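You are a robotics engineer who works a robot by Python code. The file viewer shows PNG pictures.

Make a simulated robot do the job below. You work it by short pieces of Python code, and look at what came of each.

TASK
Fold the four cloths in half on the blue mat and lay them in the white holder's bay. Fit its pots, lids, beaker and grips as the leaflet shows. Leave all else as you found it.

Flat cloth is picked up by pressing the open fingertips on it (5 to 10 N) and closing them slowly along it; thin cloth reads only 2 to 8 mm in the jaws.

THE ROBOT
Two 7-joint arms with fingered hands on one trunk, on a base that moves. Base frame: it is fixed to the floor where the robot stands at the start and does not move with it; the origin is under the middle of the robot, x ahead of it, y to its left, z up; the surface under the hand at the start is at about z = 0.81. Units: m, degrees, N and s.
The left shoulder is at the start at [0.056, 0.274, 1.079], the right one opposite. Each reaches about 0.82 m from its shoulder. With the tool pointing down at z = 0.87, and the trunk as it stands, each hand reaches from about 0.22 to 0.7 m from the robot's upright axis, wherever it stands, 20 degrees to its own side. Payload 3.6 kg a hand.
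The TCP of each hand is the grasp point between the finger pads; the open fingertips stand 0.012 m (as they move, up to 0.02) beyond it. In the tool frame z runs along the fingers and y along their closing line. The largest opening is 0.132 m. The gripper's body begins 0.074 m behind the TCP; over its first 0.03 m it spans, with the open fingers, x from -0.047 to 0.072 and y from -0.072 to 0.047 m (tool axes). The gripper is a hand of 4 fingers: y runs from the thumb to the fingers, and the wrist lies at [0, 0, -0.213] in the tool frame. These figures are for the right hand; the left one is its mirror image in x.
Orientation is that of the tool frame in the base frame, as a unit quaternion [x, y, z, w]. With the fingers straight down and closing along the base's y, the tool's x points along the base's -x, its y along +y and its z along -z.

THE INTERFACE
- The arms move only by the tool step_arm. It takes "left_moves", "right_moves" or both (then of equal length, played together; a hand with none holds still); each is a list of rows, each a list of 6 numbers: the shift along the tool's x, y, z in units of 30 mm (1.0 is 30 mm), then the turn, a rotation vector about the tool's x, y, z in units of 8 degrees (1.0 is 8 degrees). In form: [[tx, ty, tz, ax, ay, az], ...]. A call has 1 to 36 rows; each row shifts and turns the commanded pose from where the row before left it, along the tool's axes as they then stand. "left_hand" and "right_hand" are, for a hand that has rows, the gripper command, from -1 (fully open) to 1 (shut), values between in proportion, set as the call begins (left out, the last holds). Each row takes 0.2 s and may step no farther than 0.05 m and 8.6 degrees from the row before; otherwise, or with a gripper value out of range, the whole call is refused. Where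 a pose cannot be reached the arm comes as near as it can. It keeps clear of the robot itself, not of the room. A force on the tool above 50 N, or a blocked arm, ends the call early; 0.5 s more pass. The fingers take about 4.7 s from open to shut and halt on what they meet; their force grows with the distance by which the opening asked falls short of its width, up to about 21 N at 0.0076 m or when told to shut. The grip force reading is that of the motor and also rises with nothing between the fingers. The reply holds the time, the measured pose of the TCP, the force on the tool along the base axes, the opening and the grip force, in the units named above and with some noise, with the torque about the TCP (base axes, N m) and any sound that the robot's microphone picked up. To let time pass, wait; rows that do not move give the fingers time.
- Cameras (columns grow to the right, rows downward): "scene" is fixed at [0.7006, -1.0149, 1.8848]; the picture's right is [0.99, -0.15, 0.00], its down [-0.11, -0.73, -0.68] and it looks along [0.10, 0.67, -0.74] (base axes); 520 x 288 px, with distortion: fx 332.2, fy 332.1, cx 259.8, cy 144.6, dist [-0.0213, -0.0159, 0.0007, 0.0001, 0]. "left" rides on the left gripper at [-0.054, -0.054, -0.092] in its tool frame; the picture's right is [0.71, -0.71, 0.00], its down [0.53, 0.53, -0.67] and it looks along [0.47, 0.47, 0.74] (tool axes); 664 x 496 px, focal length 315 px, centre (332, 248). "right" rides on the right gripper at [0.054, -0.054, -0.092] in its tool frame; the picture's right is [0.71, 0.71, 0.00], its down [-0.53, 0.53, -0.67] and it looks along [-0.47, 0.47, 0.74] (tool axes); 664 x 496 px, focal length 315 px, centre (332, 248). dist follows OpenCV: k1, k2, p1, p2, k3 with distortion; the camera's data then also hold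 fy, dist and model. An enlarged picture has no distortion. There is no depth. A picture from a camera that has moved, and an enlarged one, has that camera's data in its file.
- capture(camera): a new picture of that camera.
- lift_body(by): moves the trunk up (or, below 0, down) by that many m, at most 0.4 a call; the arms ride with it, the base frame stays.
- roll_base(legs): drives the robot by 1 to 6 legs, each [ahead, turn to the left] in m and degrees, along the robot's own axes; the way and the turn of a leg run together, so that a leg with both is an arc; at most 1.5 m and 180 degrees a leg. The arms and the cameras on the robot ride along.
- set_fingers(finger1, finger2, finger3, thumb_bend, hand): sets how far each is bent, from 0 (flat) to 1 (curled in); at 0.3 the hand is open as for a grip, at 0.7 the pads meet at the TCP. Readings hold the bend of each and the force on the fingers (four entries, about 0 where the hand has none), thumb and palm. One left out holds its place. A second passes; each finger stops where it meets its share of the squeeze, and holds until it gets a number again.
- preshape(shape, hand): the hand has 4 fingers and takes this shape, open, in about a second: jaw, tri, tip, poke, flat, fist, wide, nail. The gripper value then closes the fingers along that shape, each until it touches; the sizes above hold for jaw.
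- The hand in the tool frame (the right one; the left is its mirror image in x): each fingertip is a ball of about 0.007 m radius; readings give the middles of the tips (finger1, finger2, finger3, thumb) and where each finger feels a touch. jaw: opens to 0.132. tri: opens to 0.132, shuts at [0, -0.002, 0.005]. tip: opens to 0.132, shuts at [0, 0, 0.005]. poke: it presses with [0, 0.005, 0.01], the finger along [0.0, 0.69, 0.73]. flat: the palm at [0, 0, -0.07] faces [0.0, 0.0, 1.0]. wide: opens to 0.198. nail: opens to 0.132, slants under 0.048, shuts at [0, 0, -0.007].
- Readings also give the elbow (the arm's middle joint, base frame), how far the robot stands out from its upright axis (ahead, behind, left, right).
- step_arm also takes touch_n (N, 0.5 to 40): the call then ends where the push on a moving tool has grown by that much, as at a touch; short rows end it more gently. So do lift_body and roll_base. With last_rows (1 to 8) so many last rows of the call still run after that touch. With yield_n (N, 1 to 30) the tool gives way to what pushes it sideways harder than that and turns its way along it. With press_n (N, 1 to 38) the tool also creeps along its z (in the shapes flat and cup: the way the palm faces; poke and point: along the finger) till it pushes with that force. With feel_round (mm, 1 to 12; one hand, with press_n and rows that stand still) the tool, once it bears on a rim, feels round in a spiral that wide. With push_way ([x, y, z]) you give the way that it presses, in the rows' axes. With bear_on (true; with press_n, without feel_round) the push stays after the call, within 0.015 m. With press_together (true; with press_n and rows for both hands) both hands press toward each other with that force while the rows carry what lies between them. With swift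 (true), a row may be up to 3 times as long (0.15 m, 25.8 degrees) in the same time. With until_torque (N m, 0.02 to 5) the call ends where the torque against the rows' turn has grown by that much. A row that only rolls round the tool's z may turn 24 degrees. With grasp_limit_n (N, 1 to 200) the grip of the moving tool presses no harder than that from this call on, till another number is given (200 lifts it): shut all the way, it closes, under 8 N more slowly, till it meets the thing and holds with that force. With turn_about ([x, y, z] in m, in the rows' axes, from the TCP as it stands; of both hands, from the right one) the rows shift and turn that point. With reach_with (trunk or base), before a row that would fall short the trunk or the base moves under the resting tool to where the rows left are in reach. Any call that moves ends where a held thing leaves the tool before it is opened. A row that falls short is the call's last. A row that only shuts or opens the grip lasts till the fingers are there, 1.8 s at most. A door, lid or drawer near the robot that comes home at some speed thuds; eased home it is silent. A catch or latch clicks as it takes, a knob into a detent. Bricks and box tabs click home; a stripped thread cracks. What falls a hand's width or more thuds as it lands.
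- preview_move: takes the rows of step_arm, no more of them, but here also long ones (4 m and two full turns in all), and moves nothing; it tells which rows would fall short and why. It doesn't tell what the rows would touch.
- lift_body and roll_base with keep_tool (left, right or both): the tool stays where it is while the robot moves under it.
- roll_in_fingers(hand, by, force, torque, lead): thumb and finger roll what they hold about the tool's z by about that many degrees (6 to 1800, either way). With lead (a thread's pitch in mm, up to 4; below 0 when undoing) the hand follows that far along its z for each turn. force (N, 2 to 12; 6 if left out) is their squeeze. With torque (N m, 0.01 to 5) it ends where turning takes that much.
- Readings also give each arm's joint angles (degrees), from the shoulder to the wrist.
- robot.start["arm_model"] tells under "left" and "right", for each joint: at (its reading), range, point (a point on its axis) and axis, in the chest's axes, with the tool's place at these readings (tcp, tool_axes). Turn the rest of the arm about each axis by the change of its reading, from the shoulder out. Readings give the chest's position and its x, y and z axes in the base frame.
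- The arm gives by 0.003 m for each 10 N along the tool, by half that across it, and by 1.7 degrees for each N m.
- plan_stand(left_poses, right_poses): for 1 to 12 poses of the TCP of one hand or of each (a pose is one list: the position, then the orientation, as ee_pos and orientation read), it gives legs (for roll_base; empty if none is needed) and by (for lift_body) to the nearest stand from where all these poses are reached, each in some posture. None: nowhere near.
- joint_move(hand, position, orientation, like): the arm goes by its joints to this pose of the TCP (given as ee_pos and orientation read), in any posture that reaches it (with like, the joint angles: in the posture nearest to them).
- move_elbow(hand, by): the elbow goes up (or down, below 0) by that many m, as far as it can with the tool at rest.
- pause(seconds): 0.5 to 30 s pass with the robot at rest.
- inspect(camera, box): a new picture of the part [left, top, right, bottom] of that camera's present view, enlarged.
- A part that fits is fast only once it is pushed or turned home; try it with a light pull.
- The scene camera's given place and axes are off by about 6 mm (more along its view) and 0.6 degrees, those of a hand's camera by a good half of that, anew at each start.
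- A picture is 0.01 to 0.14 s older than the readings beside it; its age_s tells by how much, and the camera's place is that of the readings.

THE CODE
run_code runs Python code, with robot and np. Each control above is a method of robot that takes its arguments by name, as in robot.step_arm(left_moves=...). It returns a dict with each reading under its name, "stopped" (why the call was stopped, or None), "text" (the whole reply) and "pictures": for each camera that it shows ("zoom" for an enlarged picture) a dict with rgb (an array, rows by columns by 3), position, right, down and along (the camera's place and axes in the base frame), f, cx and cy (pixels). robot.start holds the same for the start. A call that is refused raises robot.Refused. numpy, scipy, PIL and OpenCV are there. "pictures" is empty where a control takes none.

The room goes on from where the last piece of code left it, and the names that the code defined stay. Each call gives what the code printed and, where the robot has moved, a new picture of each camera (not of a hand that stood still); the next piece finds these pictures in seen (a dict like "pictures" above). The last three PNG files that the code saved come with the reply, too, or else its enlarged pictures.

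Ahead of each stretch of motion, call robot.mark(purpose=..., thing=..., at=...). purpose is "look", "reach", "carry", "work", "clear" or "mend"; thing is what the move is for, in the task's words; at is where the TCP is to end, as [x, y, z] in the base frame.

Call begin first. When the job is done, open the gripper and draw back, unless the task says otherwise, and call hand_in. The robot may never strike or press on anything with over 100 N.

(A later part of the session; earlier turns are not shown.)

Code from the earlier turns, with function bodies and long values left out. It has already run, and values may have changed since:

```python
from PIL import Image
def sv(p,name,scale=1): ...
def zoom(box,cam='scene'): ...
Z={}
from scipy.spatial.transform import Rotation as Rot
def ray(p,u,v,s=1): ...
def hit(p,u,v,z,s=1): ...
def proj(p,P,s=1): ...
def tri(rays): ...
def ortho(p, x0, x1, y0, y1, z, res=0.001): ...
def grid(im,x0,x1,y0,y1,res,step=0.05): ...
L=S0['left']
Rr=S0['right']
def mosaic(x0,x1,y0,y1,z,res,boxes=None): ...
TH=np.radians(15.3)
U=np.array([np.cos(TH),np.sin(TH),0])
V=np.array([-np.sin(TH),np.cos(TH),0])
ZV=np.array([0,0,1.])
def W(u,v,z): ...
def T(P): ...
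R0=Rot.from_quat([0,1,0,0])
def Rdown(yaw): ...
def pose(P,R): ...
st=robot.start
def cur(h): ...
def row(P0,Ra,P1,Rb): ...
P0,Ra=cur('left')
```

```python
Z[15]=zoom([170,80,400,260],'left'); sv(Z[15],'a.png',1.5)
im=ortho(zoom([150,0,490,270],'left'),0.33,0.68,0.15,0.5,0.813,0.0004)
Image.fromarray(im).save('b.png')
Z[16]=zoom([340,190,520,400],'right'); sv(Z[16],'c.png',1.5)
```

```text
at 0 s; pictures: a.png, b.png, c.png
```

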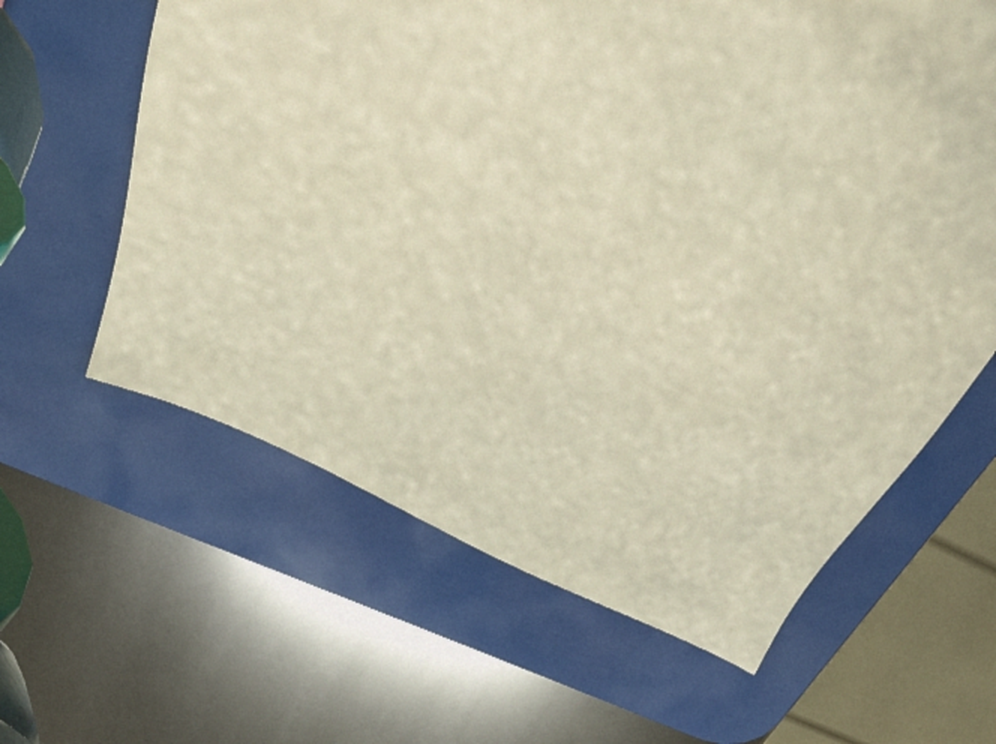

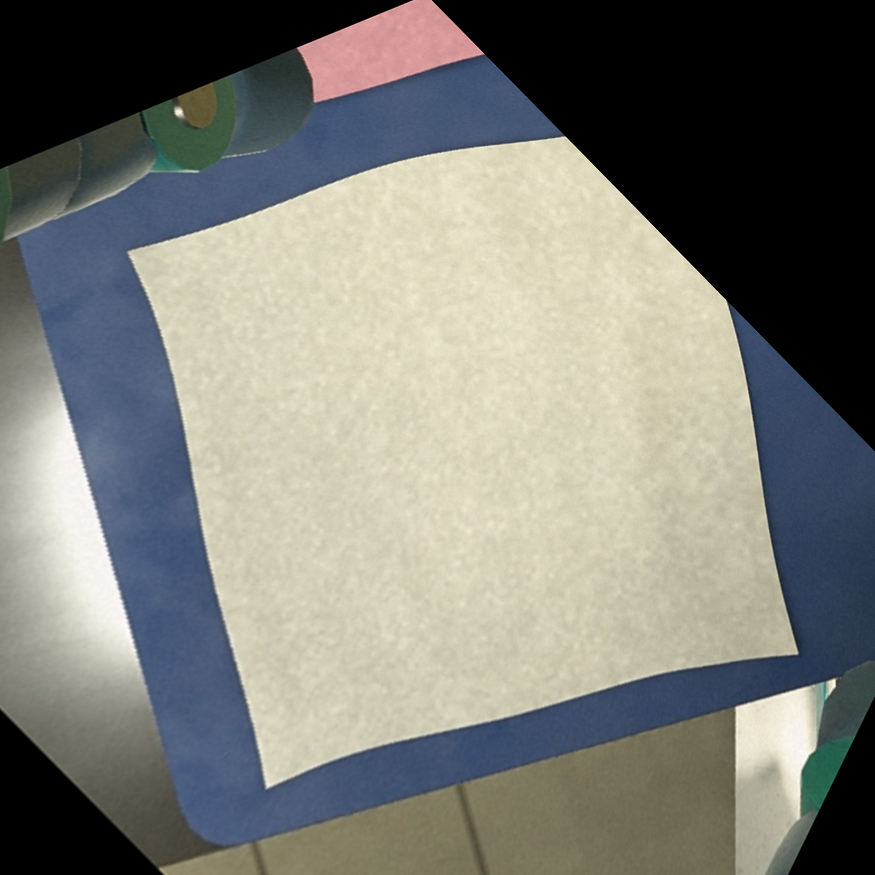

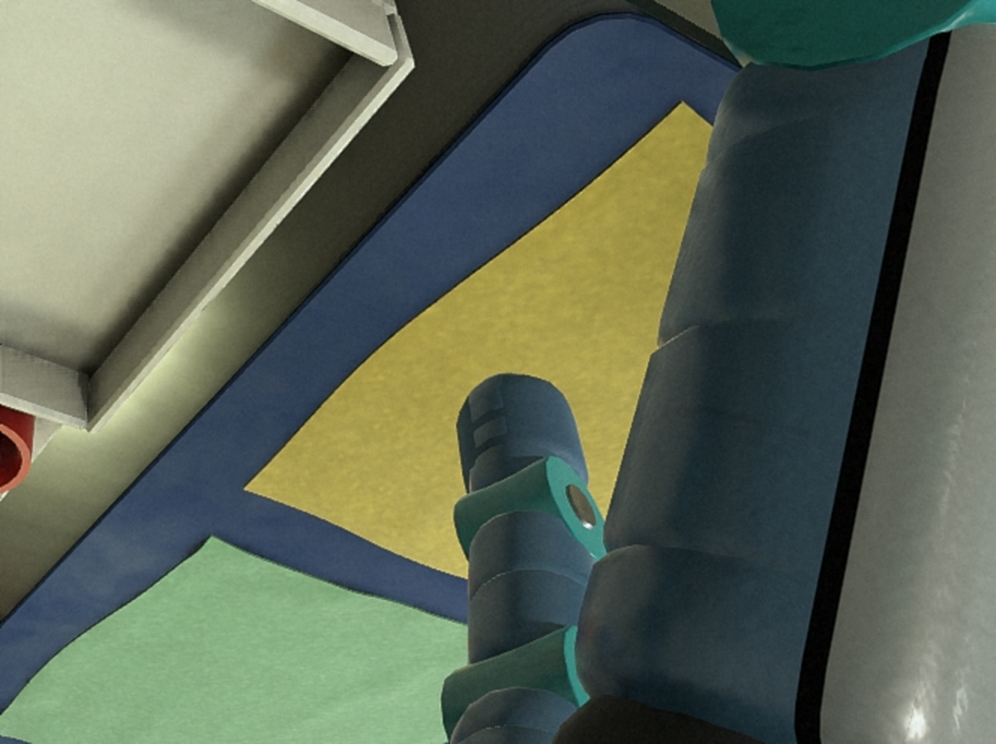

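```python
from scipy.optimize import least_squares
AM=robot.start['arm_model']
def fk(h,q,full=False):
    m=AM[h]; R=np.eye(3); t=np.zeros(3); pts=[]
    for i in range(7):
        p=np.array(m['point'][i]); a=np.array(m['axis'][i]); a=a/np.linalg.norm(a)
        pts.append(R@p+t)
        Ri=Rot.from_rotvec(a*np.radians(q[i]-m['at'][i])).as_matrix()
        t=t+R@(p-Ri@p); R=R@Ri
    P=R@np.array(m['tcp'])+t; M=R@np.array(m['tool_axes']).T
    return (P,M,np.array(pts)) if full else (P,M)
CH0=np.array(robot.start['chest position']); CA0=np.array(robot.start['chest axes']).T
for h in ('left','right'):
    P,M=fk(h,AM[h]['at']); print(h,CH0+CA0@P,st[h+'_ee_pos'])
PL,RL=cur('left'); PR,RR=cur('right')
for yl,yr in ((90,90),(90,-90),(0,0),(-90,-90),(0,180),(75,75)):
  for d in (0.22,0.18,0.15):
    r=robot.preview_move(left_moves=[row(PL,RL,[0.5,d/2,0.9],Rdown(yl))],right_moves=[row(PR,RR,[0.5,-d/2,0.9],Rdown(yr))])
    print(yl,yr,d,r['text'].split('left fingertips')[0].strip())
```

```text
left [0.5263 0.2556 1.0568] [0.5277, 0.2557, 1.0547]
right [ 0.5232 -0.2696  0.9756] [0.5246, -0.2695, 0.9736]
90 90 0.22 every row is in reach
90 90 0.18 every row is in reach
90 90 0.15 every row is in reach
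90 -90 0.22 every row is in reach
90 -90 0.18 every row is in reach
90 -90 0.15 every row is in reach
0 0 0.22 every row is in reach
0 0 0.18 every row is in reach
0 0 0.15 every row is in reach
-90 -90 0.22 every row is in reach
-90 -90 0.18 every row is in reach
-90 -90 0.15 every row is in reach
0 180 0.22 right hand would fall short: row 1 (row 1: joint 7 at its end (1 is at the shoulder); short by 0.033 m and 34.0 degrees; another posture of the arm reaches the last pose; with reach_with the robot looks for a place from which the rows are in reach)
0 180 0.18 right hand would fall short: row 1 (row 1: joint 7 at its end (1 is at the shoulder); short by 0.035 m and 33.0 degrees; another posture of the arm reaches the last pose; with reach_with the robot looks for a place from which the rows are in reach)
0 180 0.15 right hand would fall short: row 1 (row 1: joint 7 at its end (1 is at the shoulder); short by 0.037 m and 32.0 degrees; another posture of the arm reaches the last pose; with reach_with the robot looks for a place from which the rows are in reach)
75 75 0.22 every row is in reach
75 75 0.18 every row is in reach
75 75 0.15 every row is in reach
at 0 s; pictures: scene
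```

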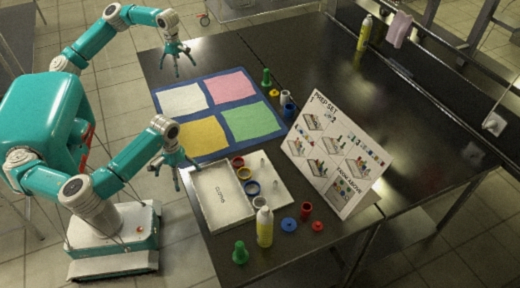

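```python
zc=0.813
print('yellow NR',T(hit(Z[16],682,102,zc,1.5)),'FR',T(hit(Z[16],244,489,zc,1.5)),T(hit(Z[11],514,394,zc,2)),'FL',T(hit(Z[11],398,155,zc,2)),'NL',T(hit(L,511,30,zc)),T(hit(Rr,607,292,zc)))
print('white NL',T(hit(Z[15],754,675,zc,1.5)),T(hit(Z[9],194,272,zc,2)),'FL',T(hit(Z[15],86,377,zc,1.5)),T(hit(Z[9],536,186,zc,2)),'FR',T(hit(Z[9],635,393,zc,2)),'NR',T(hit(L,463,101,zc)))
print('pink',[T(hit(Z[10],*a,zc,2)) for a in ((172,168),(489,88),(613,278),(274,370))])
print('green',[T(hit(Z[11],*a,zc,2)) for a in ((447,132),(770,43),(914,260),(567,367))])
print('bay top',[T(hit(Z[8],*a,0.837,2)) for a in ((189,164),(428,80),(597,416),(329,520))])
print('bay bottom',[T(hit(Z[8],*a,0.81,2)) for a in ((336,551),(601,445),(834,350))])
print('can bottom front',T(hit(Z[5],426,404,0.81,2)),'sides',T(hit(Z[5],367,350,0.81,2)),T(hit(Z[5],485,355,0.81,2)))
for z in (0.97,0.98,0.99,1.0,1.01): print(z,T(hit(Z[5],427,100,z,2)))
print('grip2 flange',T(hit(Z[5],241,470,0.813,2)))
print('grip1 flange',T(hit(Z[4],329,208,0.813,2)))
print('ylid',T(hit(Z[4],396,294,0.82,2)),'beaker',T(hit(Z[4],488,382,0.81,2)),'blue',T(hit(Z[4],530,476,0.81,2)))
print('ypot',T(hit(Z[6],292,255,0.81,1.5)),T(hit(Z[6],442,270,0.81,1.5)))
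print('leaflet bottom',T(hit(Z[1],30,348,0.81,2)),T(hit(Z[3],553,590,0.81,2)))
for z in (1.0,1.02,1.05,1.08): print('leaflet top',T(hit(Z[0],305,40,z,2)),T(hit(Z[2],957,345,z,2)))
```

```text
yellow NR [ 0.457  -0.2137  0.813 ] FR [ 0.6769 -0.217   0.813 ] [ 0.6781 -0.22    0.813 ] FL [ 0.6816 -0.003   0.813 ] NL [0.4572 0.001  0.813 ] [0.4597 0.0088 0.813 ]
white NL [0.4553 0.2837 0.813 ] [0.4593 0.2788 0.813 ] FL [0.6773 0.2805 0.813 ] [0.6791 0.2776 0.813 ] FR [0.6753 0.0593 0.813 ] NR [0.451 0.065 0.813]
pink [array([0.7134, 0.2824, 0.813 ]), array([0.9336, 0.2816, 0.813 ]), array([0.9298, 0.0642, 0.813 ]), array([0.71  , 0.0663, 0.813 ])]
green [array([0.7164, 0.0049, 0.813 ]), array([0.9364, 0.0018, 0.813 ]), array([ 0.9333, -0.2149,  0.813 ]), array([ 0.7131, -0.2127,  0.813 ])]
bay top [array([ 0.4736, -0.3059,  0.837 ]), array([ 0.6416, -0.3014,  0.837 ]), array([ 0.644 , -0.5867,  0.837 ]), array([ 0.4776, -0.5871,  0.837 ])]
bay bottom [array([ 0.477 , -0.5926,  0.81  ]), array([ 0.6444, -0.5911,  0.81  ]), array([ 0.8037, -0.5884,  0.81  ])]
can bottom front [ 0.6279 -0.7075  0.81  ] sides [ 0.6141 -0.6732  0.81  ] [ 0.662 -0.697  0.81 ]
0.97 [ 0.6506 -0.6543  0.97  ]
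0.98 [ 0.6479 -0.6599  0.98  ]
0.99 [ 0.6452 -0.6655  0.99  ]
1.0 [ 0.6426 -0.671   1.    ]
1.01 [ 0.6399 -0.6766  1.01  ]
grip2 flange [ 0.5408 -0.7039  0.813 ]
grip1 flange [1.0132 0.1208 0.813 ]
ylid [1.0109 0.0238 0.82  ] beaker [ 1.0302 -0.0563  0.81  ] blue [ 1.016  -0.1354  0.81  ]
ypot [ 1.0246 -0.2616  0.81  ] [ 1.0131 -0.2182  0.81  ]
leaflet bottom [ 0.8817 -0.3119  0.81  ] [ 0.9297 -0.7307  0.81  ]
leaflet top [ 1.0844 -0.2184  1.    ] [ 1.1375 -0.6729  1.    ]
leaflet top [ 1.0691 -0.2397  1.02  ] [ 1.121 -0.684  1.02 ]
leaflet top [ 1.0462 -0.2718  1.05  ] [ 1.0962 -0.7006  1.05  ]
leaflet top [ 1.0232 -0.3038  1.08  ] [ 1.0715 -0.7173  1.08  ]
at 0 s; pictures: none, as the robot has not moved
```

```python
from scipy.spatial.transform import Slerp
def upd(r):
    global st
    if 'left_ee_pos' in r: st=r
    return r
def show(r=None,hands=('left','right')):
    r=r or st
    print('t',r['t'],'stopped',r['stopped'],'base',r.get('robot x, y, heading'),'chest',r.get('chest position'))
    for h in hands:
        R=Rot.from_quat(r[h+'_orientation'])
        print(' ',h,'T',T(r[h+'_ee_pos']),'z',T(R.apply([0,0,1])).round(3),'y',T(R.apply([0,1,0])).round(3),'F',T(r[h+'_force']).round(1),'op',r[h+'_opening'],'gf',r[h+'_grasp_force'],'q',r[h+'_joint angles'])
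def RT(yaw,tilt=0,tdir=0):
    # yaw about the upright from the table's axes; then fingers tilted by tilt toward table direction tdir
    a=np.radians(tdir); d=np.cos(a)*U+np.sin(a)*V
    return Rot.from_rotvec(np.cross(-ZV,d)*np.radians(tilt))*Rdown(15.3+yaw)
def plan(wps,v=0.04,w=7.5,blend=0.35,acc=0.4,start=None):
    # wps: {hand:[(P,R),...]} of equal length -> poses per row
    N=60; dense={}
    for h,l in wps.items():
        l=[(start or {}).get(h) or cur(h)]+list(l); k=len(l)-1
        Ps=np.array([p for p,_ in l],float); s=np.linspace(0,k,k*N+1)
        P=np.stack([np.interp(s,np.arange(k+1),Ps[:,i]) for i in range(3)],1)
        Q=Slerp(np.arange(k+1),Rot.concatenate([r for _,r in l]))(s).as_quat()
        for i in range(1,len(Q)):
            if Q[i]@Q[i-1]<0: Q[i]*=-1
        X=np.hstack([P,Q]); Y=X.copy(); b=int(blend*N)
        if b>0:
            for j in range(1,k):
                t=np.linspace(0,1,2*b+1)[:,None]
                Y[j*N-b:j*N+b+1]=(1-t)**2*X[j*N-b]+2*t*(1-t)*X[j*N]+t**2*X[j*N+b]
        dense[h]=Y
    c=None
    for h,Y in dense.items():
        R=Rot.from_quat(Y[:,3:]); d=np.maximum(np.linalg.norm(np.diff(Y[:,:3],axis=0),axis=1)/v,np.degrees((R[:-1].inv()*R[1:]).magnitude())/w)
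        c=d if c is None else np.maximum(c,d)
    C=np.r_[0,np.cumsum(c+1e-9)]; tot=C[-1]
    n=1
    while True:
        sp=np.minimum(1,acc*np.minimum(np.arange(1,n+1),np.arange(n,0,-1)))
        if sp.sum()>=tot: break
        n+=1
    ss=np.cumsum(sp)/sp.sum()*tot
    out={}
    for h,Y in dense.items():
        Yi=np.stack([np.interp(ss,C,Y[:,i]) for i in range(7)],1)
        out[h]=[(y[:3],Rot.from_quat(y[3:])) for y in Yi]
    return out
def torows(poses,start=None):
    out={}
    for h,l in poses.items():
        p=(start or {}).get(h) or cur(h); rs=[]
        for q in l: rs.append([float(x) for x in row(p[0],p[1],q[0],q[1])]); p=q
        out[h+'_moves']=rs
    return out
def go(left=None,right=None,v=0.04,w=7.5,blend=0.35,acc=0.4,hold=0,prev=False,check=True,**kw):
    wps={h:l for h,l in (('left',left),('right',right)) if l}
    rows=torows(plan(wps,v,w,blend,acc))
    for k in rows: rows[k]+= [[0.]*6]*hold
    n=len(next(iter(rows.values())))
    if prev or check:
        m=(n+35)//36
        if m==1:
            t=robot.preview_move(**rows)['text']; t=t.split('left fingertips')[0].split('right fingertips')[0].strip()
            if prev: print(n,'rows:',t); return
            if 'every row is in reach' not in t: raise RuntimeError(t)
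    for i in range(0,n,36):
        r=upd(robot.step_arm(**{k:x[i:i+36] for k,x in rows.items()},**kw))
        if r['stopped']: print('STOPPED',r['stopped']); break
    return r
def gv(op): return float(np.clip(1-2*op/0.132,-1,1))
def mark(p,t,at): robot.mark(purpose=p,thing=t,at=[float(x) for x in at])
YL,YR=90+10,-90+10
mark('reach','yellow cloth',W(0.568,-0.02,0.87))
r=upd(robot.roll_base(legs=[[0.10,0]])); print(r['text'])
r=upd(robot.preshape(shape='tip',hand='left')); r=upd(robot.preshape(shape='tip',hand='right')); print(r['left_fingertips'],r['right_fingertips'],r['left_bend'])
go(left=[(W(0.568,-0.017,0.90),RT(YL))],right=[(W(0.568,-0.197,0.90),RT(YR))],prev=True)
```

```text
t: 1.6
left_ee_pos: [0.6277, 0.255, 1.0555]
left_orientation: [0.005, 1.0, 0.0, 0.001]
left_force: [-0.1, -0.1, 0.2]
left_wrist_torque: [0.02, -0.01, 0.01]
left_opening: 0.1319
left_grasp_force: 0.0
left_shape: jaw
left_bend: [0.3, 0.3, 0.3, 0.3]
left_finger forces: [0.0, 0.0, 0.1, 0.0, 0.0, 0.0]
left_fingertips: [[-0.0736, 0.0, 0.0052], [-0.0001, 0.0728, 0.0046], [0.0725, 0.0008, 0.0057], [-0.0002, -0.0729, 0.0049]]
left_joint angles: [113.8, 59.2, -86.6, 76.5, -65.6, 98.3, -49.2]
left_elbow: [0.3959, 0.4221, 1.2161]
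right_ee_pos: [0.6237, -0.2702, 0.9737]
right_orientation: [-0.002, 1.0, 0.002, -0.002]
right_force: [-0.1, 0.2, 0.0]
right_wrist_torque: [-0.03, -0.01, 0.0]
right_opening: 0.1319
right_grasp_force: 0.0
right_shape: jaw
right_bend: [0.3, 0.3, 0.3, 0.3]
right_finger forces: [0.1, 0.0, 0.0, 0.0, 0.1, 0.0]
right_fingertips: [[0.0724, -0.0003, 0.0046], [0.0007, 0.0721, 0.0045], [-0.0726, 0.0007, 0.0055], [0.0001, -0.0736, 0.005]]
right_joint angles: [94.8, 60.9, -70.3, 85.2, 101.8, -98.2, -44.4]
right_elbow: [0.4048, -0.455, 1.1419]
trunk travel left (down, up): [-0.331, 0.345]
robot x, y, heading: [0.1028, -0.0017, -0.1]
stands out: [0.61, 0.26, 0.5, 0.52]
chest position: [0.1163, 0.0002, 1.0537]
chest axes: [[0.9972, -0.0016, -0.0746], [0.0016, 1.0, 0.0], [0.0746, -0.0001, 0.9972]]
[[-0.0965, -0.0002, -0.0092], [-0.0001, 0.0728, 0.0046], [0.0954, 0.0002, -0.0089], [-0.0002, -0.0729, 0.0049]] [[0.0888, -0.0007, -0.0031], [0.0007, 0.0721, 0.0045], [-0.0889, -0.0001, -0.0029], [0.0001, -0.0736, 0.005]] [0.06, 0.3, 0.06, 0.3]
18 rows: every row is in reach
at 3 s; pictures: scene, right, left
```

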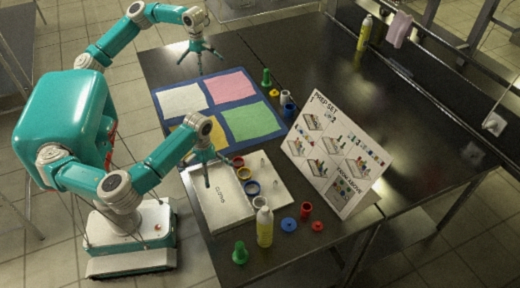

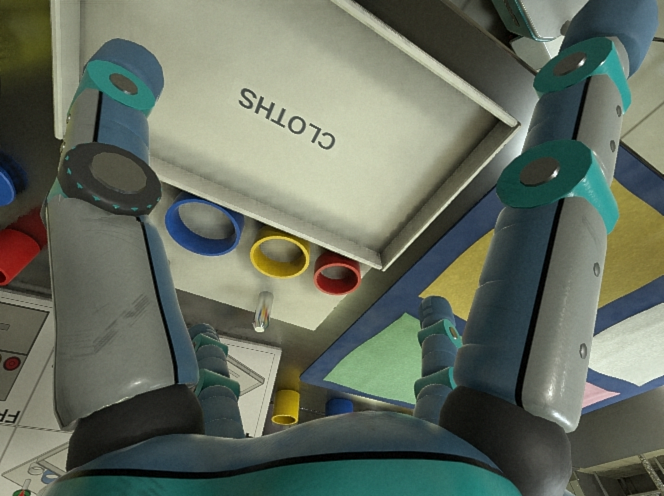

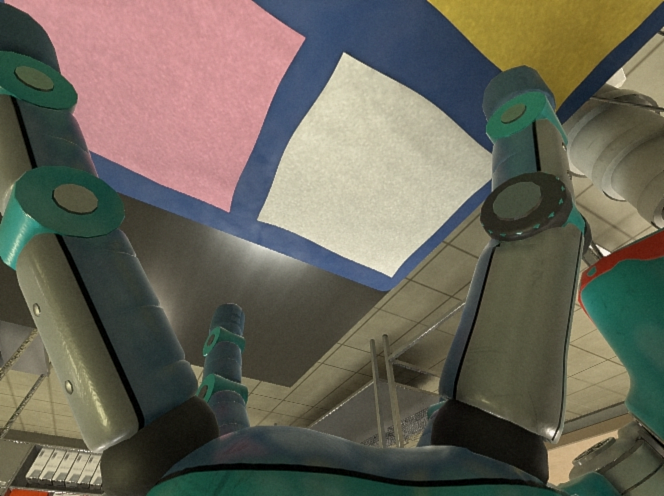

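```python
S1=dict(seen)
H1=zoom([150,170,390,350],'right'); H1b=zoom([250,360,390,460],'right'); H1c=zoom([420,0,620,160],'right')
mark('reach','yellow cloth',W(0.568,-0.017,0.86))
r=go(left=[(W(0.58,0.04,0.94),RT(YL)),(W(0.568,-0.017,0.865),RT(YL))],right=[(W(0.56,-0.24,0.92),RT(YR)),(W(0.568,-0.197,0.865),RT(YR))],left_hand=gv(0.042),right_hand=gv(0.042))
show(); print(r['left_fingertips'],r['right_fingertips'])
sv(zoom([150,90,270,180]),'a.png',2)
```

```text
t 8.3 stopped None base [0.1025, -0.0017, -0.1] chest [0.1163, 0.0001, 1.0546]
  left T [ 0.5675 -0.0171  0.8668] z [-0.001 -0.001 -1.   ] y [-0.985 -0.174  0.002] F [ 0.5  0.1 -0.2] op 0.0412 gf 0.0 q [111.9, 47.6, -104.8, 103.2, -70.1, 65.1, 94.6]
  right T [ 0.568  -0.1968  0.867 ] z [ 0.  0. -1.] y [0.986 0.17  0.   ] F [-0.1 -0.1  0.1] op 0.0407 gf 0.1 q [96.0, 28.6, -78.4, 78.5, 95.7, -86.1, 43.8]
[[-0.0967, 0.0002, -0.0102], [0.0006, 0.0279, 0.0052], [0.0978, 0.0004, -0.0095], [0.0, -0.0281, 0.0053]] [[0.0927, -0.0002, -0.0058], [-0.0001, 0.0278, 0.0053], [-0.0931, 0.0001, -0.0063], [0.0003, -0.0281, 0.0043]]
at 8 s; pictures: scene, right, left, a.png
```

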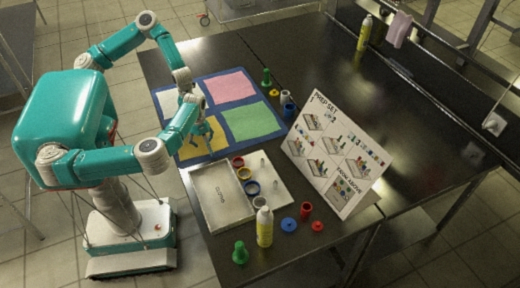

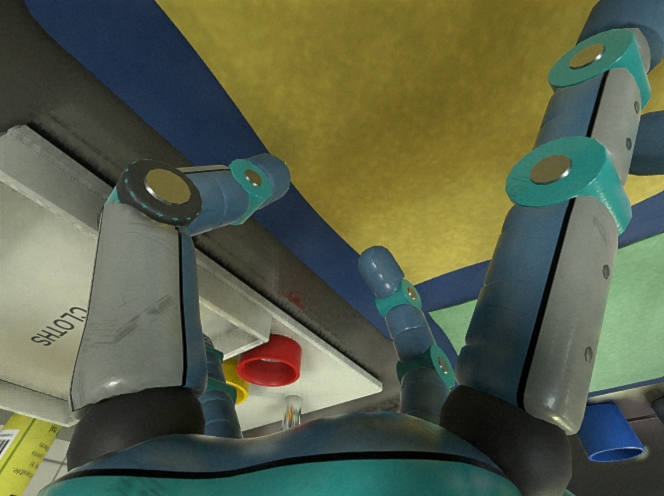

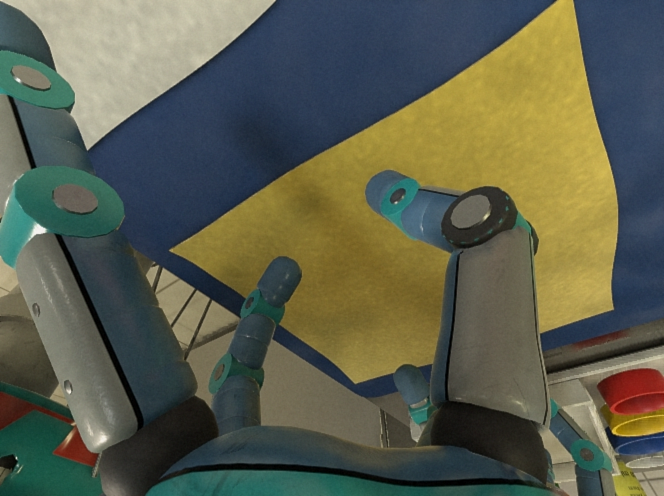

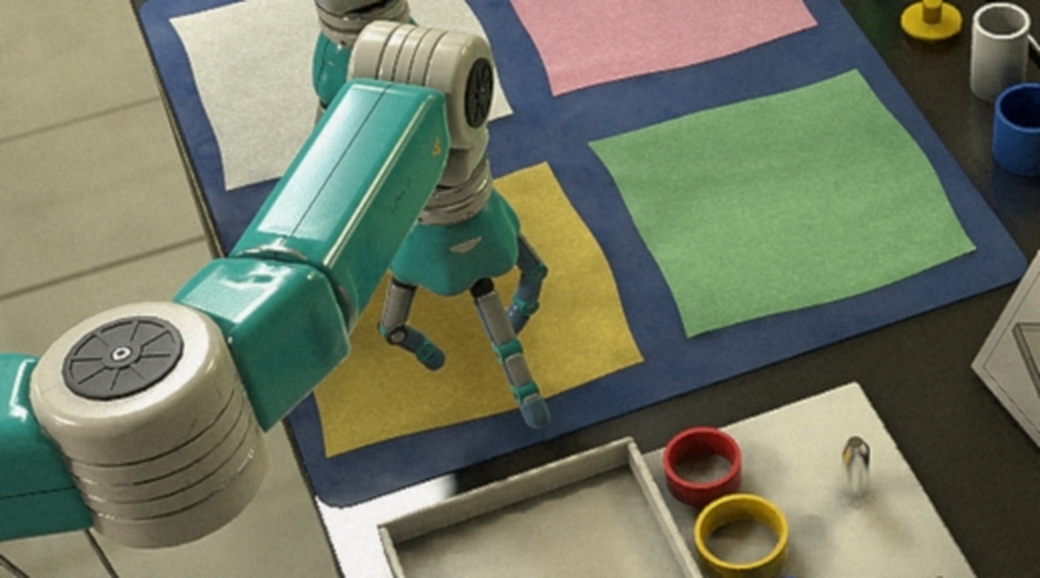

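```python
Lp=seen['left'];Rp=seen['right']
print('yellow',[T(hit(Lp,*a,0.814)) for a in ((169,250),(572,-3),(612,309),(355,383))])
print('left edge',[T(hit(Lp,*a,0.814)) for a in ((300,165),(400,112),(470,68))])
print('right edge',[T(hit(Rp,*a,0.814)) for a in ((157,2),(225,95),(300,195),(350,243))])
print('wall top',[T(hit(Rp,*a,0.837)) for a in ((25,125),(118,190),(268,336))])
print('wall corner',tri([ray(Rp,268,336),ray(S1['right'],383,270),ray(Rr,314,309)]))
print('wall corner',tri([ray(Rp,25,125),ray(S1['right'],520,125),ray(Rr,406,207)]))
print('holder corner',tri([ray(Rp,382,391),ray(S1['right'],314,330)]))
print('yellow FR',tri([ray(Lp,612,309),ray(S1['right'],420,297),ray(Z[16],244,489,1.5)]))
print('yellow NL',tri([ray(Lp,169,250),ray(L,511,30)]))
```

```text
yellow [array([ 0.4533, -0.0036,  0.814 ]), array([ 0.6774, -0.0106,  0.814 ]), array([ 0.6732, -0.2312,  0.814 ]), array([ 0.4511, -0.2232,  0.814 ])]
left edge [array([ 0.5559, -0.0056,  0.814 ]), array([ 0.6085, -0.0112,  0.814 ]), array([ 0.6397, -0.0119,  0.814 ])]
right edge [array([ 0.4775, -0.211 ,  0.814 ]), array([ 0.5134, -0.215 ,  0.814 ]), array([ 0.5711, -0.2204,  0.814 ]), array([ 0.6152, -0.2172,  0.814 ])]
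wall top [array([ 0.4753, -0.2762,  0.837 ]), array([ 0.5119, -0.2743,  0.837 ]), array([ 0.6369, -0.3003,  0.837 ])]
wall corner (array([ 0.6978, -0.1231,  0.8366]), [0.0022268382413622, 0.0024825000878132804, 0.0017545736252683982])
wall corner (array([ 0.5344, -0.1577,  0.8229]), [0.0031105103234677117, 0.0022232007616002037, 0.005055399626439781])
holder corner (array([ 0.8515, -0.077 ,  0.8172]), [0.0003422397756967048, 0.00034223977569673226])
yellow FR (array([ 0.7057, -0.0363,  0.8191]), [0.00012514489454987593, 0.0011834506202104227, 0.0011421890176976175])
yellow NL (array([0.4458, 0.1227, 0.8228]), [0.0014685796010752586, 0.0014685796010751753])
at 8 s; pictures: none, as the robot has not moved
```

```python
mark('reach','yellow cloth',W(0.566,-0.028,0.826))
r=go(left=[(W(0.566,-0.028,0.834),RT(YL))],right=[(W(0.567,-0.190,0.834),RT(YR))],v=0.02)
show()
Z0=[[0.]*6]
r=upd(robot.step_arm(left_moves=Z0*6,right_moves=Z0*6,press_n=6)); show(); print(r['text'])
```

```text
t 9.7 stopped None base [0.1025, -0.0017, -0.1] chest [0.1163, 0.0001, 1.054]
  left T [ 0.5654 -0.0275  0.8341] z [-0.001 -0.001 -1.   ] y [-0.985 -0.174  0.002] F [ 0.2 -0.5  0.4] op 0.0412 gf 0.1 q [109.1, 44.1, -106.0, 101.7, -72.9, 62.2, 96.6]
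  right T [ 0.5674 -0.1902  0.8336] z [-0.001 -0.001 -1.   ] y [ 0.984  0.177 -0.002] F [-0.  -0.1  0.1] op 0.0407 gf 0.1 q [94.2, 26.8, -81.2, 77.9, 94.3, -82.6, 44.0]
t 11.2 stopped None base [0.1025, -0.0017, -0.1] chest [0.1154, -0.0001, 1.0542]
  left T [ 0.5657 -0.0274  0.8263] z [ 0.003 -0.003 -1.   ] y [-0.984 -0.176 -0.002] F [-0.2  1.   6.6] op 0.0428 gf 0.0 q [108.3, 43.7, -106.4, 101.6, -73.9, 61.4, 97.0]
  right T [ 0.5671 -0.19    0.8234] z [-0.001 -0.001 -1.   ] y [ 0.984  0.177 -0.002] F [-1.1 -0.2  6.7] op 0.042 gf 0.0 q [93.2, 26.2, -81.6, 77.5, 93.4, -81.9, 43.8]
t: 11.2
left_ee_pos: [0.5529, 0.1228, 0.8263]
left_orientation: [0.845, -0.534, 0.002, 0.0]
left_force: [-0.5, 0.9, 6.6]
left_mean force: [0.04, 0.41, 2.73]
left_wrist_torque: [-0.01, 0.08, 0.03]
left_opening: 0.0428
left_grasp_force: 0.0
left_shape: tip
left_bend: [0.05, 0.57, 0.05, 0.57]
left_finger forces: [0.0, 0.1, 0.0, 0.0, 0.0, 0.0]
left_fingertips: [[-0.0967, 0.0002, -0.0102], [0.0006, 0.0279, 0.0052], [0.0978, 0.0004, -0.0095], [0.0005, -0.0281, 0.005]]
left_joint angles: [108.3, 43.7, -106.4, 101.6, -73.9, 61.4, 97.0]
left_elbow: [0.4439, 0.3581, 1.1709]
right_ee_pos: [0.5971, -0.0336, 0.8234]
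right_orientation: [0.534, 0.846, -0.001, 0.0]
right_force: [-1.0, -0.5, 6.7]
right_mean force: [-0.11, -0.15, 1.73]
right_wrist_torque: [-0.08, 0.1, 0.01]
right_opening: 0.042
right_grasp_force: 0.0
right_shape: tip
right_bend: [0.09, 0.58, 0.08, 0.57]
right_finger forces: [0.1, 0.0, 0.1, 0.0, 0.0, 0.1]
right_fingertips: [[0.0927, -0.0002, -0.0058], [-0.0001, 0.0278, 0.0053], [-0.0931, 0.0001, -0.0063], [0.0003, -0.0281, 0.0043]]
right_joint angles: [93.2, 26.2, -81.6, 77.5, 93.4, -81.9, 43.8]
right_elbow: [0.4689, -0.2901, 1.0769]
left joints allow a turn about the tool's z of: [270.0, -110.0]
right joints allow a turn about the tool's z of: [130.0, -210.0]
trunk travel left (down, up): [-0.331, 0.345]
robot x, y, heading: [0.1025, -0.0017, -0.1]
stands out: [0.56, 0.26, 0.43, 0.36]
chest position: [0.1154, -0.0001, 1.0542]
chest axes: [[0.9973, -0.002, -0.0738], [0.002, 1.0, 0.0], [0.0738, -0.0002, 0.9973]]
at 11 s; pictures: scene, right, left
```

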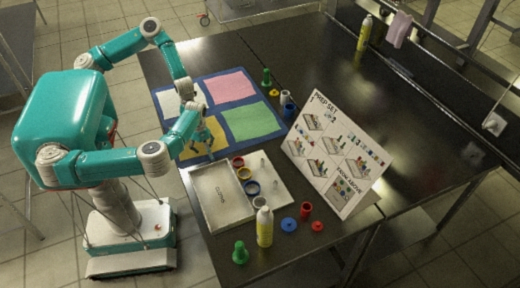

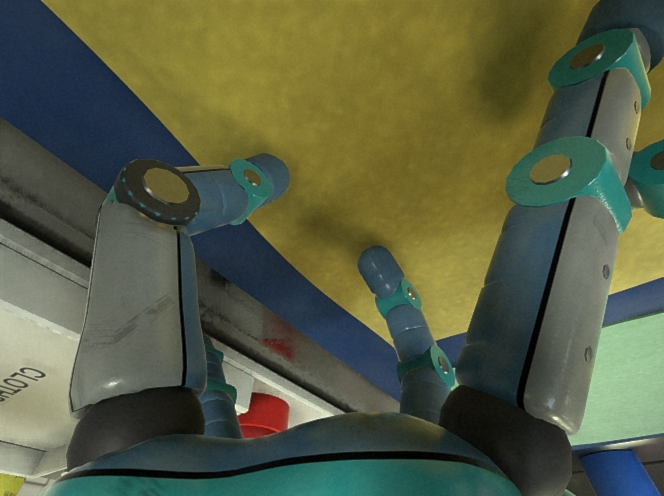

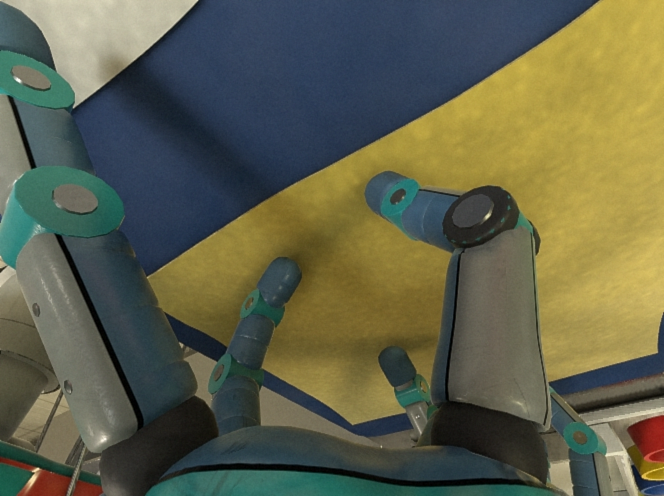

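```python
mark('work','yellow cloth',W(0.566,-0.028,0.826))
r=upd(robot.step_arm(left_moves=Z0*10,right_moves=Z0*10,press_n=6,left_hand=1,right_hand=1)); show()
print(r['left_fingertips'],r['right_fingertips'],r['left_finger forces'],r['right_finger forces'])
sv(zoom([165,100,245,170]),'a.png',2)
```

```text
t 13.2 stopped stopped in row 1 (left hand): the held thing left the tool; the commanded pose is now the measured one base [0.1025, -0.0017, -0.1] chest [0.1159, 0.0002, 1.0541]
  left T [ 0.5661 -0.0271  0.8254] z [ 0.004  0.004 -1.   ] y [-0.985 -0.174 -0.005] F [2.4 1.3 5.2] op 0.0042 gf 0.0 q [108.4, 43.4, -106.5, 101.5, -74.1, 61.7, 97.2]
  right T [ 0.5679 -0.1903  0.8232] z [ 0.  0. -1.] y [0.984 0.178 0.   ] F [1.4 0.1 4.6] op 0.0212 gf 0.0 q [93.2, 26.3, -81.5, 77.5, 93.3, -81.8, 43.7]
[[-0.0955, 0.0003, -0.0093], [-0.0004, 0.0077, 0.0043], [0.0956, 0.0005, -0.0097], [-0.0004, -0.0108, 0.0047]] [[0.096, 0.0004, -0.0091], [-0.0007, 0.0117, 0.005], [-0.0931, 0.0001, -0.0063], [-0.001, -0.0217, 0.0051]] [0.0, 0.0, 0.0, 0.0, 0.1, 0.0] [0.0, 0.0, 0.0, 0.0, 0.1, 0.0]
at 13 s; pictures: scene, right, left, a.png
```

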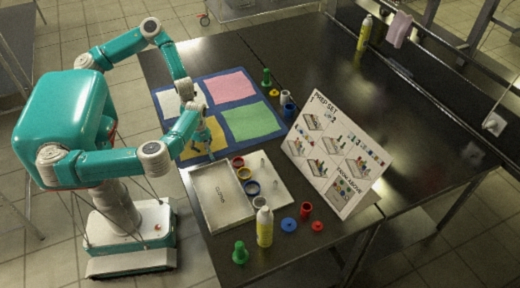

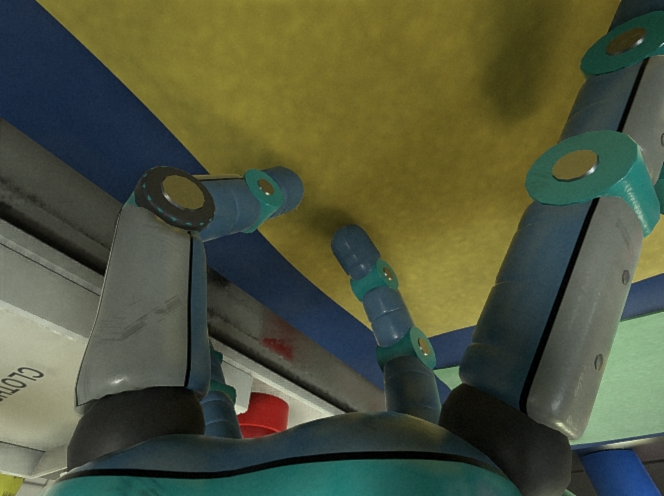

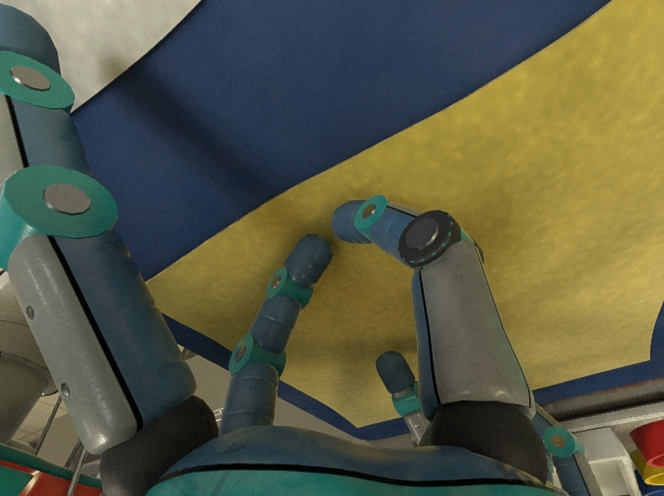

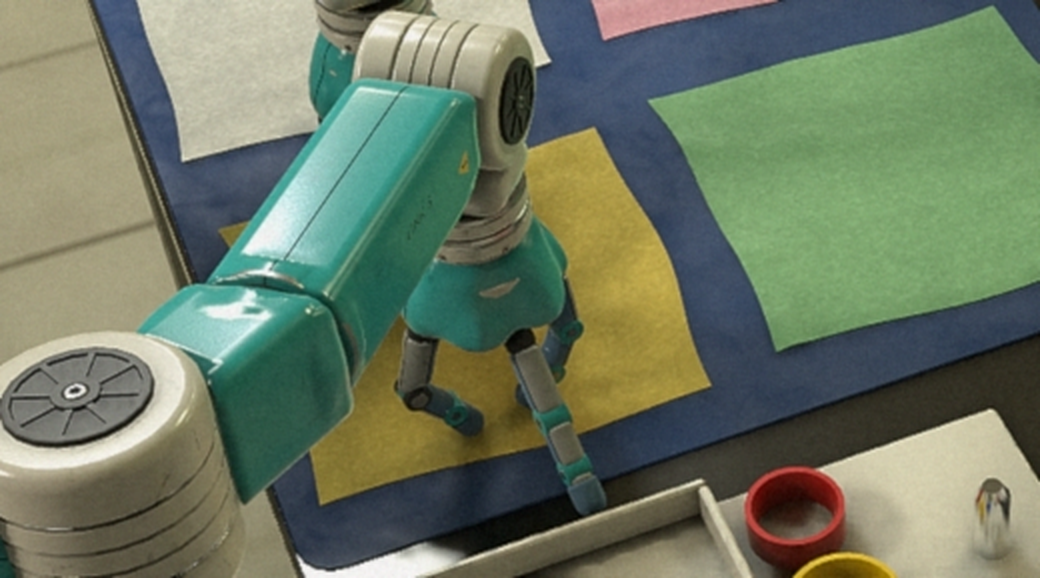

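```python
print(r['text'])
sv(zoom([230,150,430,300],'left'),'a.png',1.5); sv(zoom([220,140,420,290],'right'),'b.png',1.5)
Lp=seen['left']
print([T(hit(Lp,*a,0.816)) for a in ((146,278),(359,428),(650,360))])
```

```text
t: 13.2
left_ee_pos: [0.5532, 0.1232, 0.8254]
left_orientation: [0.845, -0.535, 0.0, -0.003]
left_force: [2.0, 1.9, 5.2]
left_wrist_torque: [-0.03, -0.01, 0.01]
left_opening: 0.0042
left_grasp_force: 0.0
left_shape: tip
left_bend: [0.06, 0.7, 0.06, 0.7]
left_finger forces: [0.0, 0.0, 0.0, 0.0, 0.1, 0.0]
left_fingertips: [[-0.0955, 0.0003, -0.0093], [-0.0004, 0.0077, 0.0043], [0.0956, 0.0005, -0.0097], [-0.0004, -0.0108, 0.0047]]
left_joint angles: [108.4, 43.4, -106.5, 101.5, -74.1, 61.7, 97.2]
left_elbow: [0.4439, 0.3567, 1.1707]
right_ee_pos: [0.598, -0.0337, 0.8232]
right_orientation: [0.533, 0.846, 0.0, 0.0]
right_force: [1.3, 0.5, 4.6]
right_wrist_torque: [0.05, -0.1, 0.0]
right_opening: 0.0212
right_grasp_force: 0.0
right_shape: tip
right_bend: [0.05, 0.68, 0.08, 0.6]
right_finger forces: [0.0, 0.0, 0.0, 0.0, 0.1, 0.0]
right_fingertips: [[0.096, 0.0004, -0.0091], [-0.0007, 0.0117, 0.005], [-0.0931, 0.0001, -0.0063], [-0.001, -0.0217, 0.0051]]
right_joint angles: [93.2, 26.3, -81.5, 77.5, 93.3, -81.8, 43.7]
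right_elbow: [0.469, -0.2911, 1.0771]
left joints allow a turn about the tool's z of: [270.0, -110.0]
right joints allow a turn about the tool's z of: [130.0, -210.0]
trunk travel left (down, up): [-0.331, 0.345]
robot x, y, heading: [0.1025, -0.0017, -0.1]
stands out: [0.55, 0.26, 0.43, 0.36]
chest position: [0.1159, 0.0002, 1.0541]
chest axes: [[0.9972, -0.0021, -0.0744], [0.0021, 1.0, -0.0001], [0.0744, -0.0001, 0.9972]]
stopped in row 1 (left hand): the held thing left the tool; the commanded pose is now the measured one
[array([ 0.4758, -0.0034,  0.816 ]), array([ 0.4568, -0.2248,  0.816 ]), array([ 0.6692, -0.233 ,  0.816 ])]
at 13 s; pictures: a.png, b.png
```

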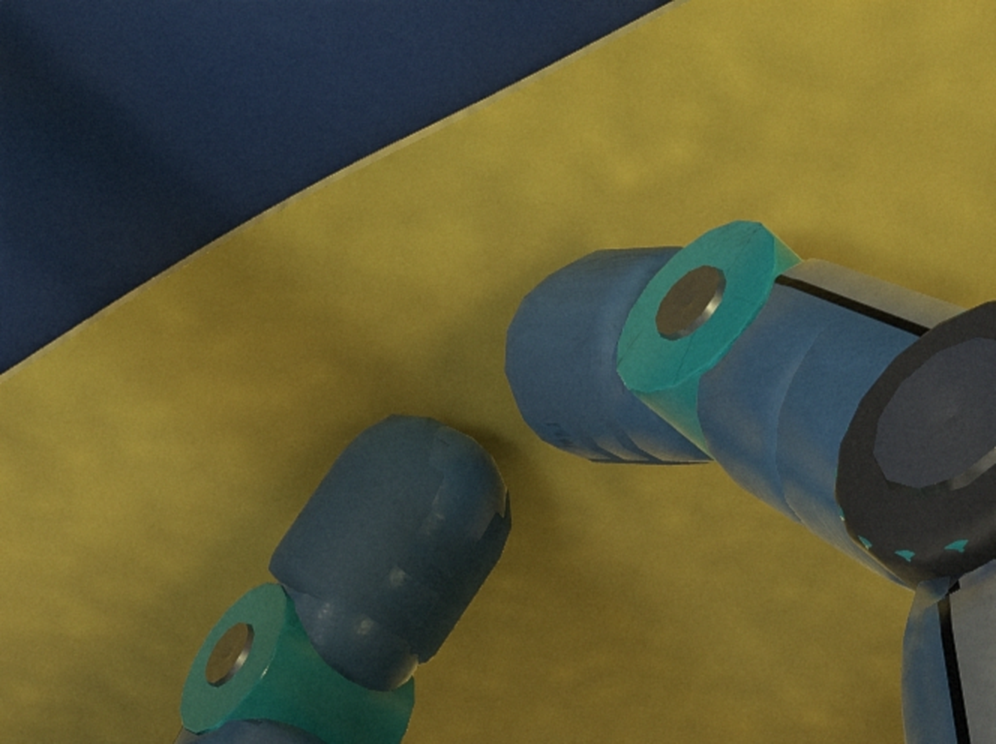

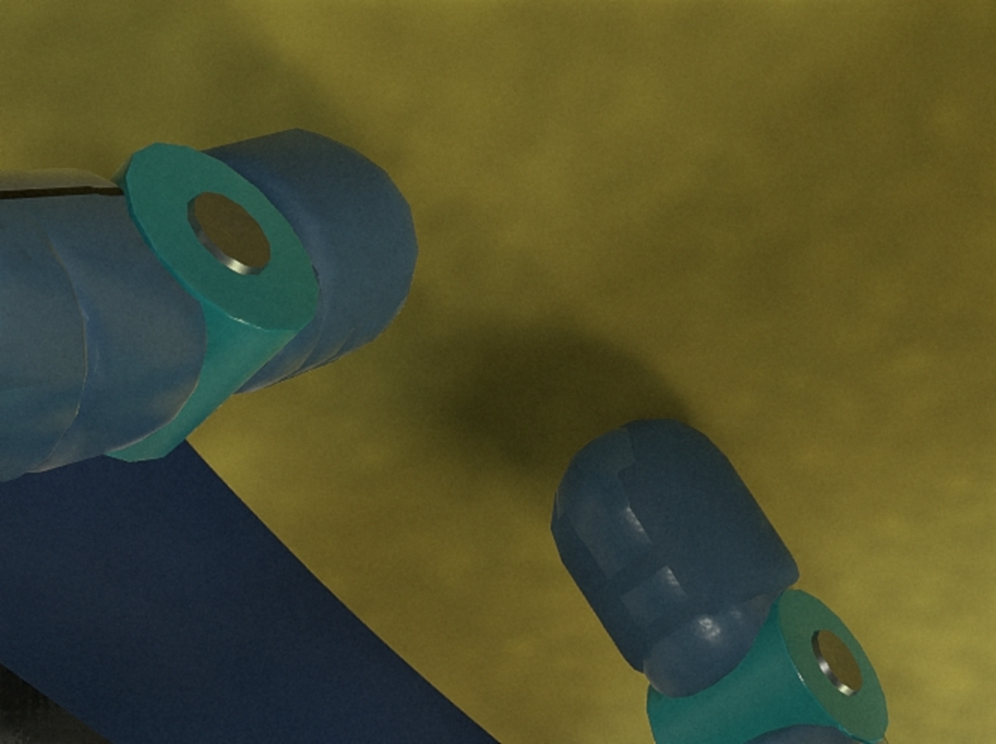

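```python
r=upd(robot.step_arm(left_moves=Z0*6,right_moves=Z0*6,press_n=6,left_hand=1,right_hand=1)); show()
print(r['left_fingertips'],r['right_fingertips'],r['left_finger forces'],r['right_finger forces'],r['left_bend'],r['right_bend'])
sv(zoom([230,150,430,300],'left'),'a.png',1.5); sv(zoom([220,140,420,290],'right'),'b.png',1.5)
sv(zoom([165,100,245,170]),'c.png',2)
```

```text
t 14.9 stopped None base [0.1025, -0.0017, -0.1] chest [0.1152, 0.0002, 1.0541]
  left T [ 0.5653 -0.027   0.8274] z [ 0.002  0.004 -1.   ] y [-0.985 -0.171 -0.002] F [-0.5  1.9  6.5] op 0.0 gf 21.0 q [108.5, 43.5, -106.3, 101.4, -73.8, 61.9, 97.0]
  right T [ 0.5673 -0.1901  0.8238] z [ 0.003 -0.    -1.   ] y [0.984 0.177 0.003] F [ 0.2 -0.5  7. ] op 0.0002 gf 0.0 q [93.2, 26.3, -81.4, 77.6, 93.3, -81.9, 43.8]
[[-0.078, -0.0007, 0.0017], [0.0004, 0.0027, 0.0063], [0.0789, 0.0005, 0.0023], [0.0001, -0.0028, 0.0048]] [[0.0915, -0.0002, -0.0058], [0.0001, -0.0033, 0.0066], [-0.0921, 0.0002, -0.0057], [-0.0001, -0.0123, 0.0058]] [0.0, 0.1, 0.0, 0.0, 0.1, 0.0] [0.0, 0.0, 0.0, 0.0, 0.0, 0.1] [0.24, 0.71, 0.24, 0.7] [0.09, 0.73, 0.09, 0.67]
at 16 s; pictures: scene, right, left, a.png, b.png, c.png
```

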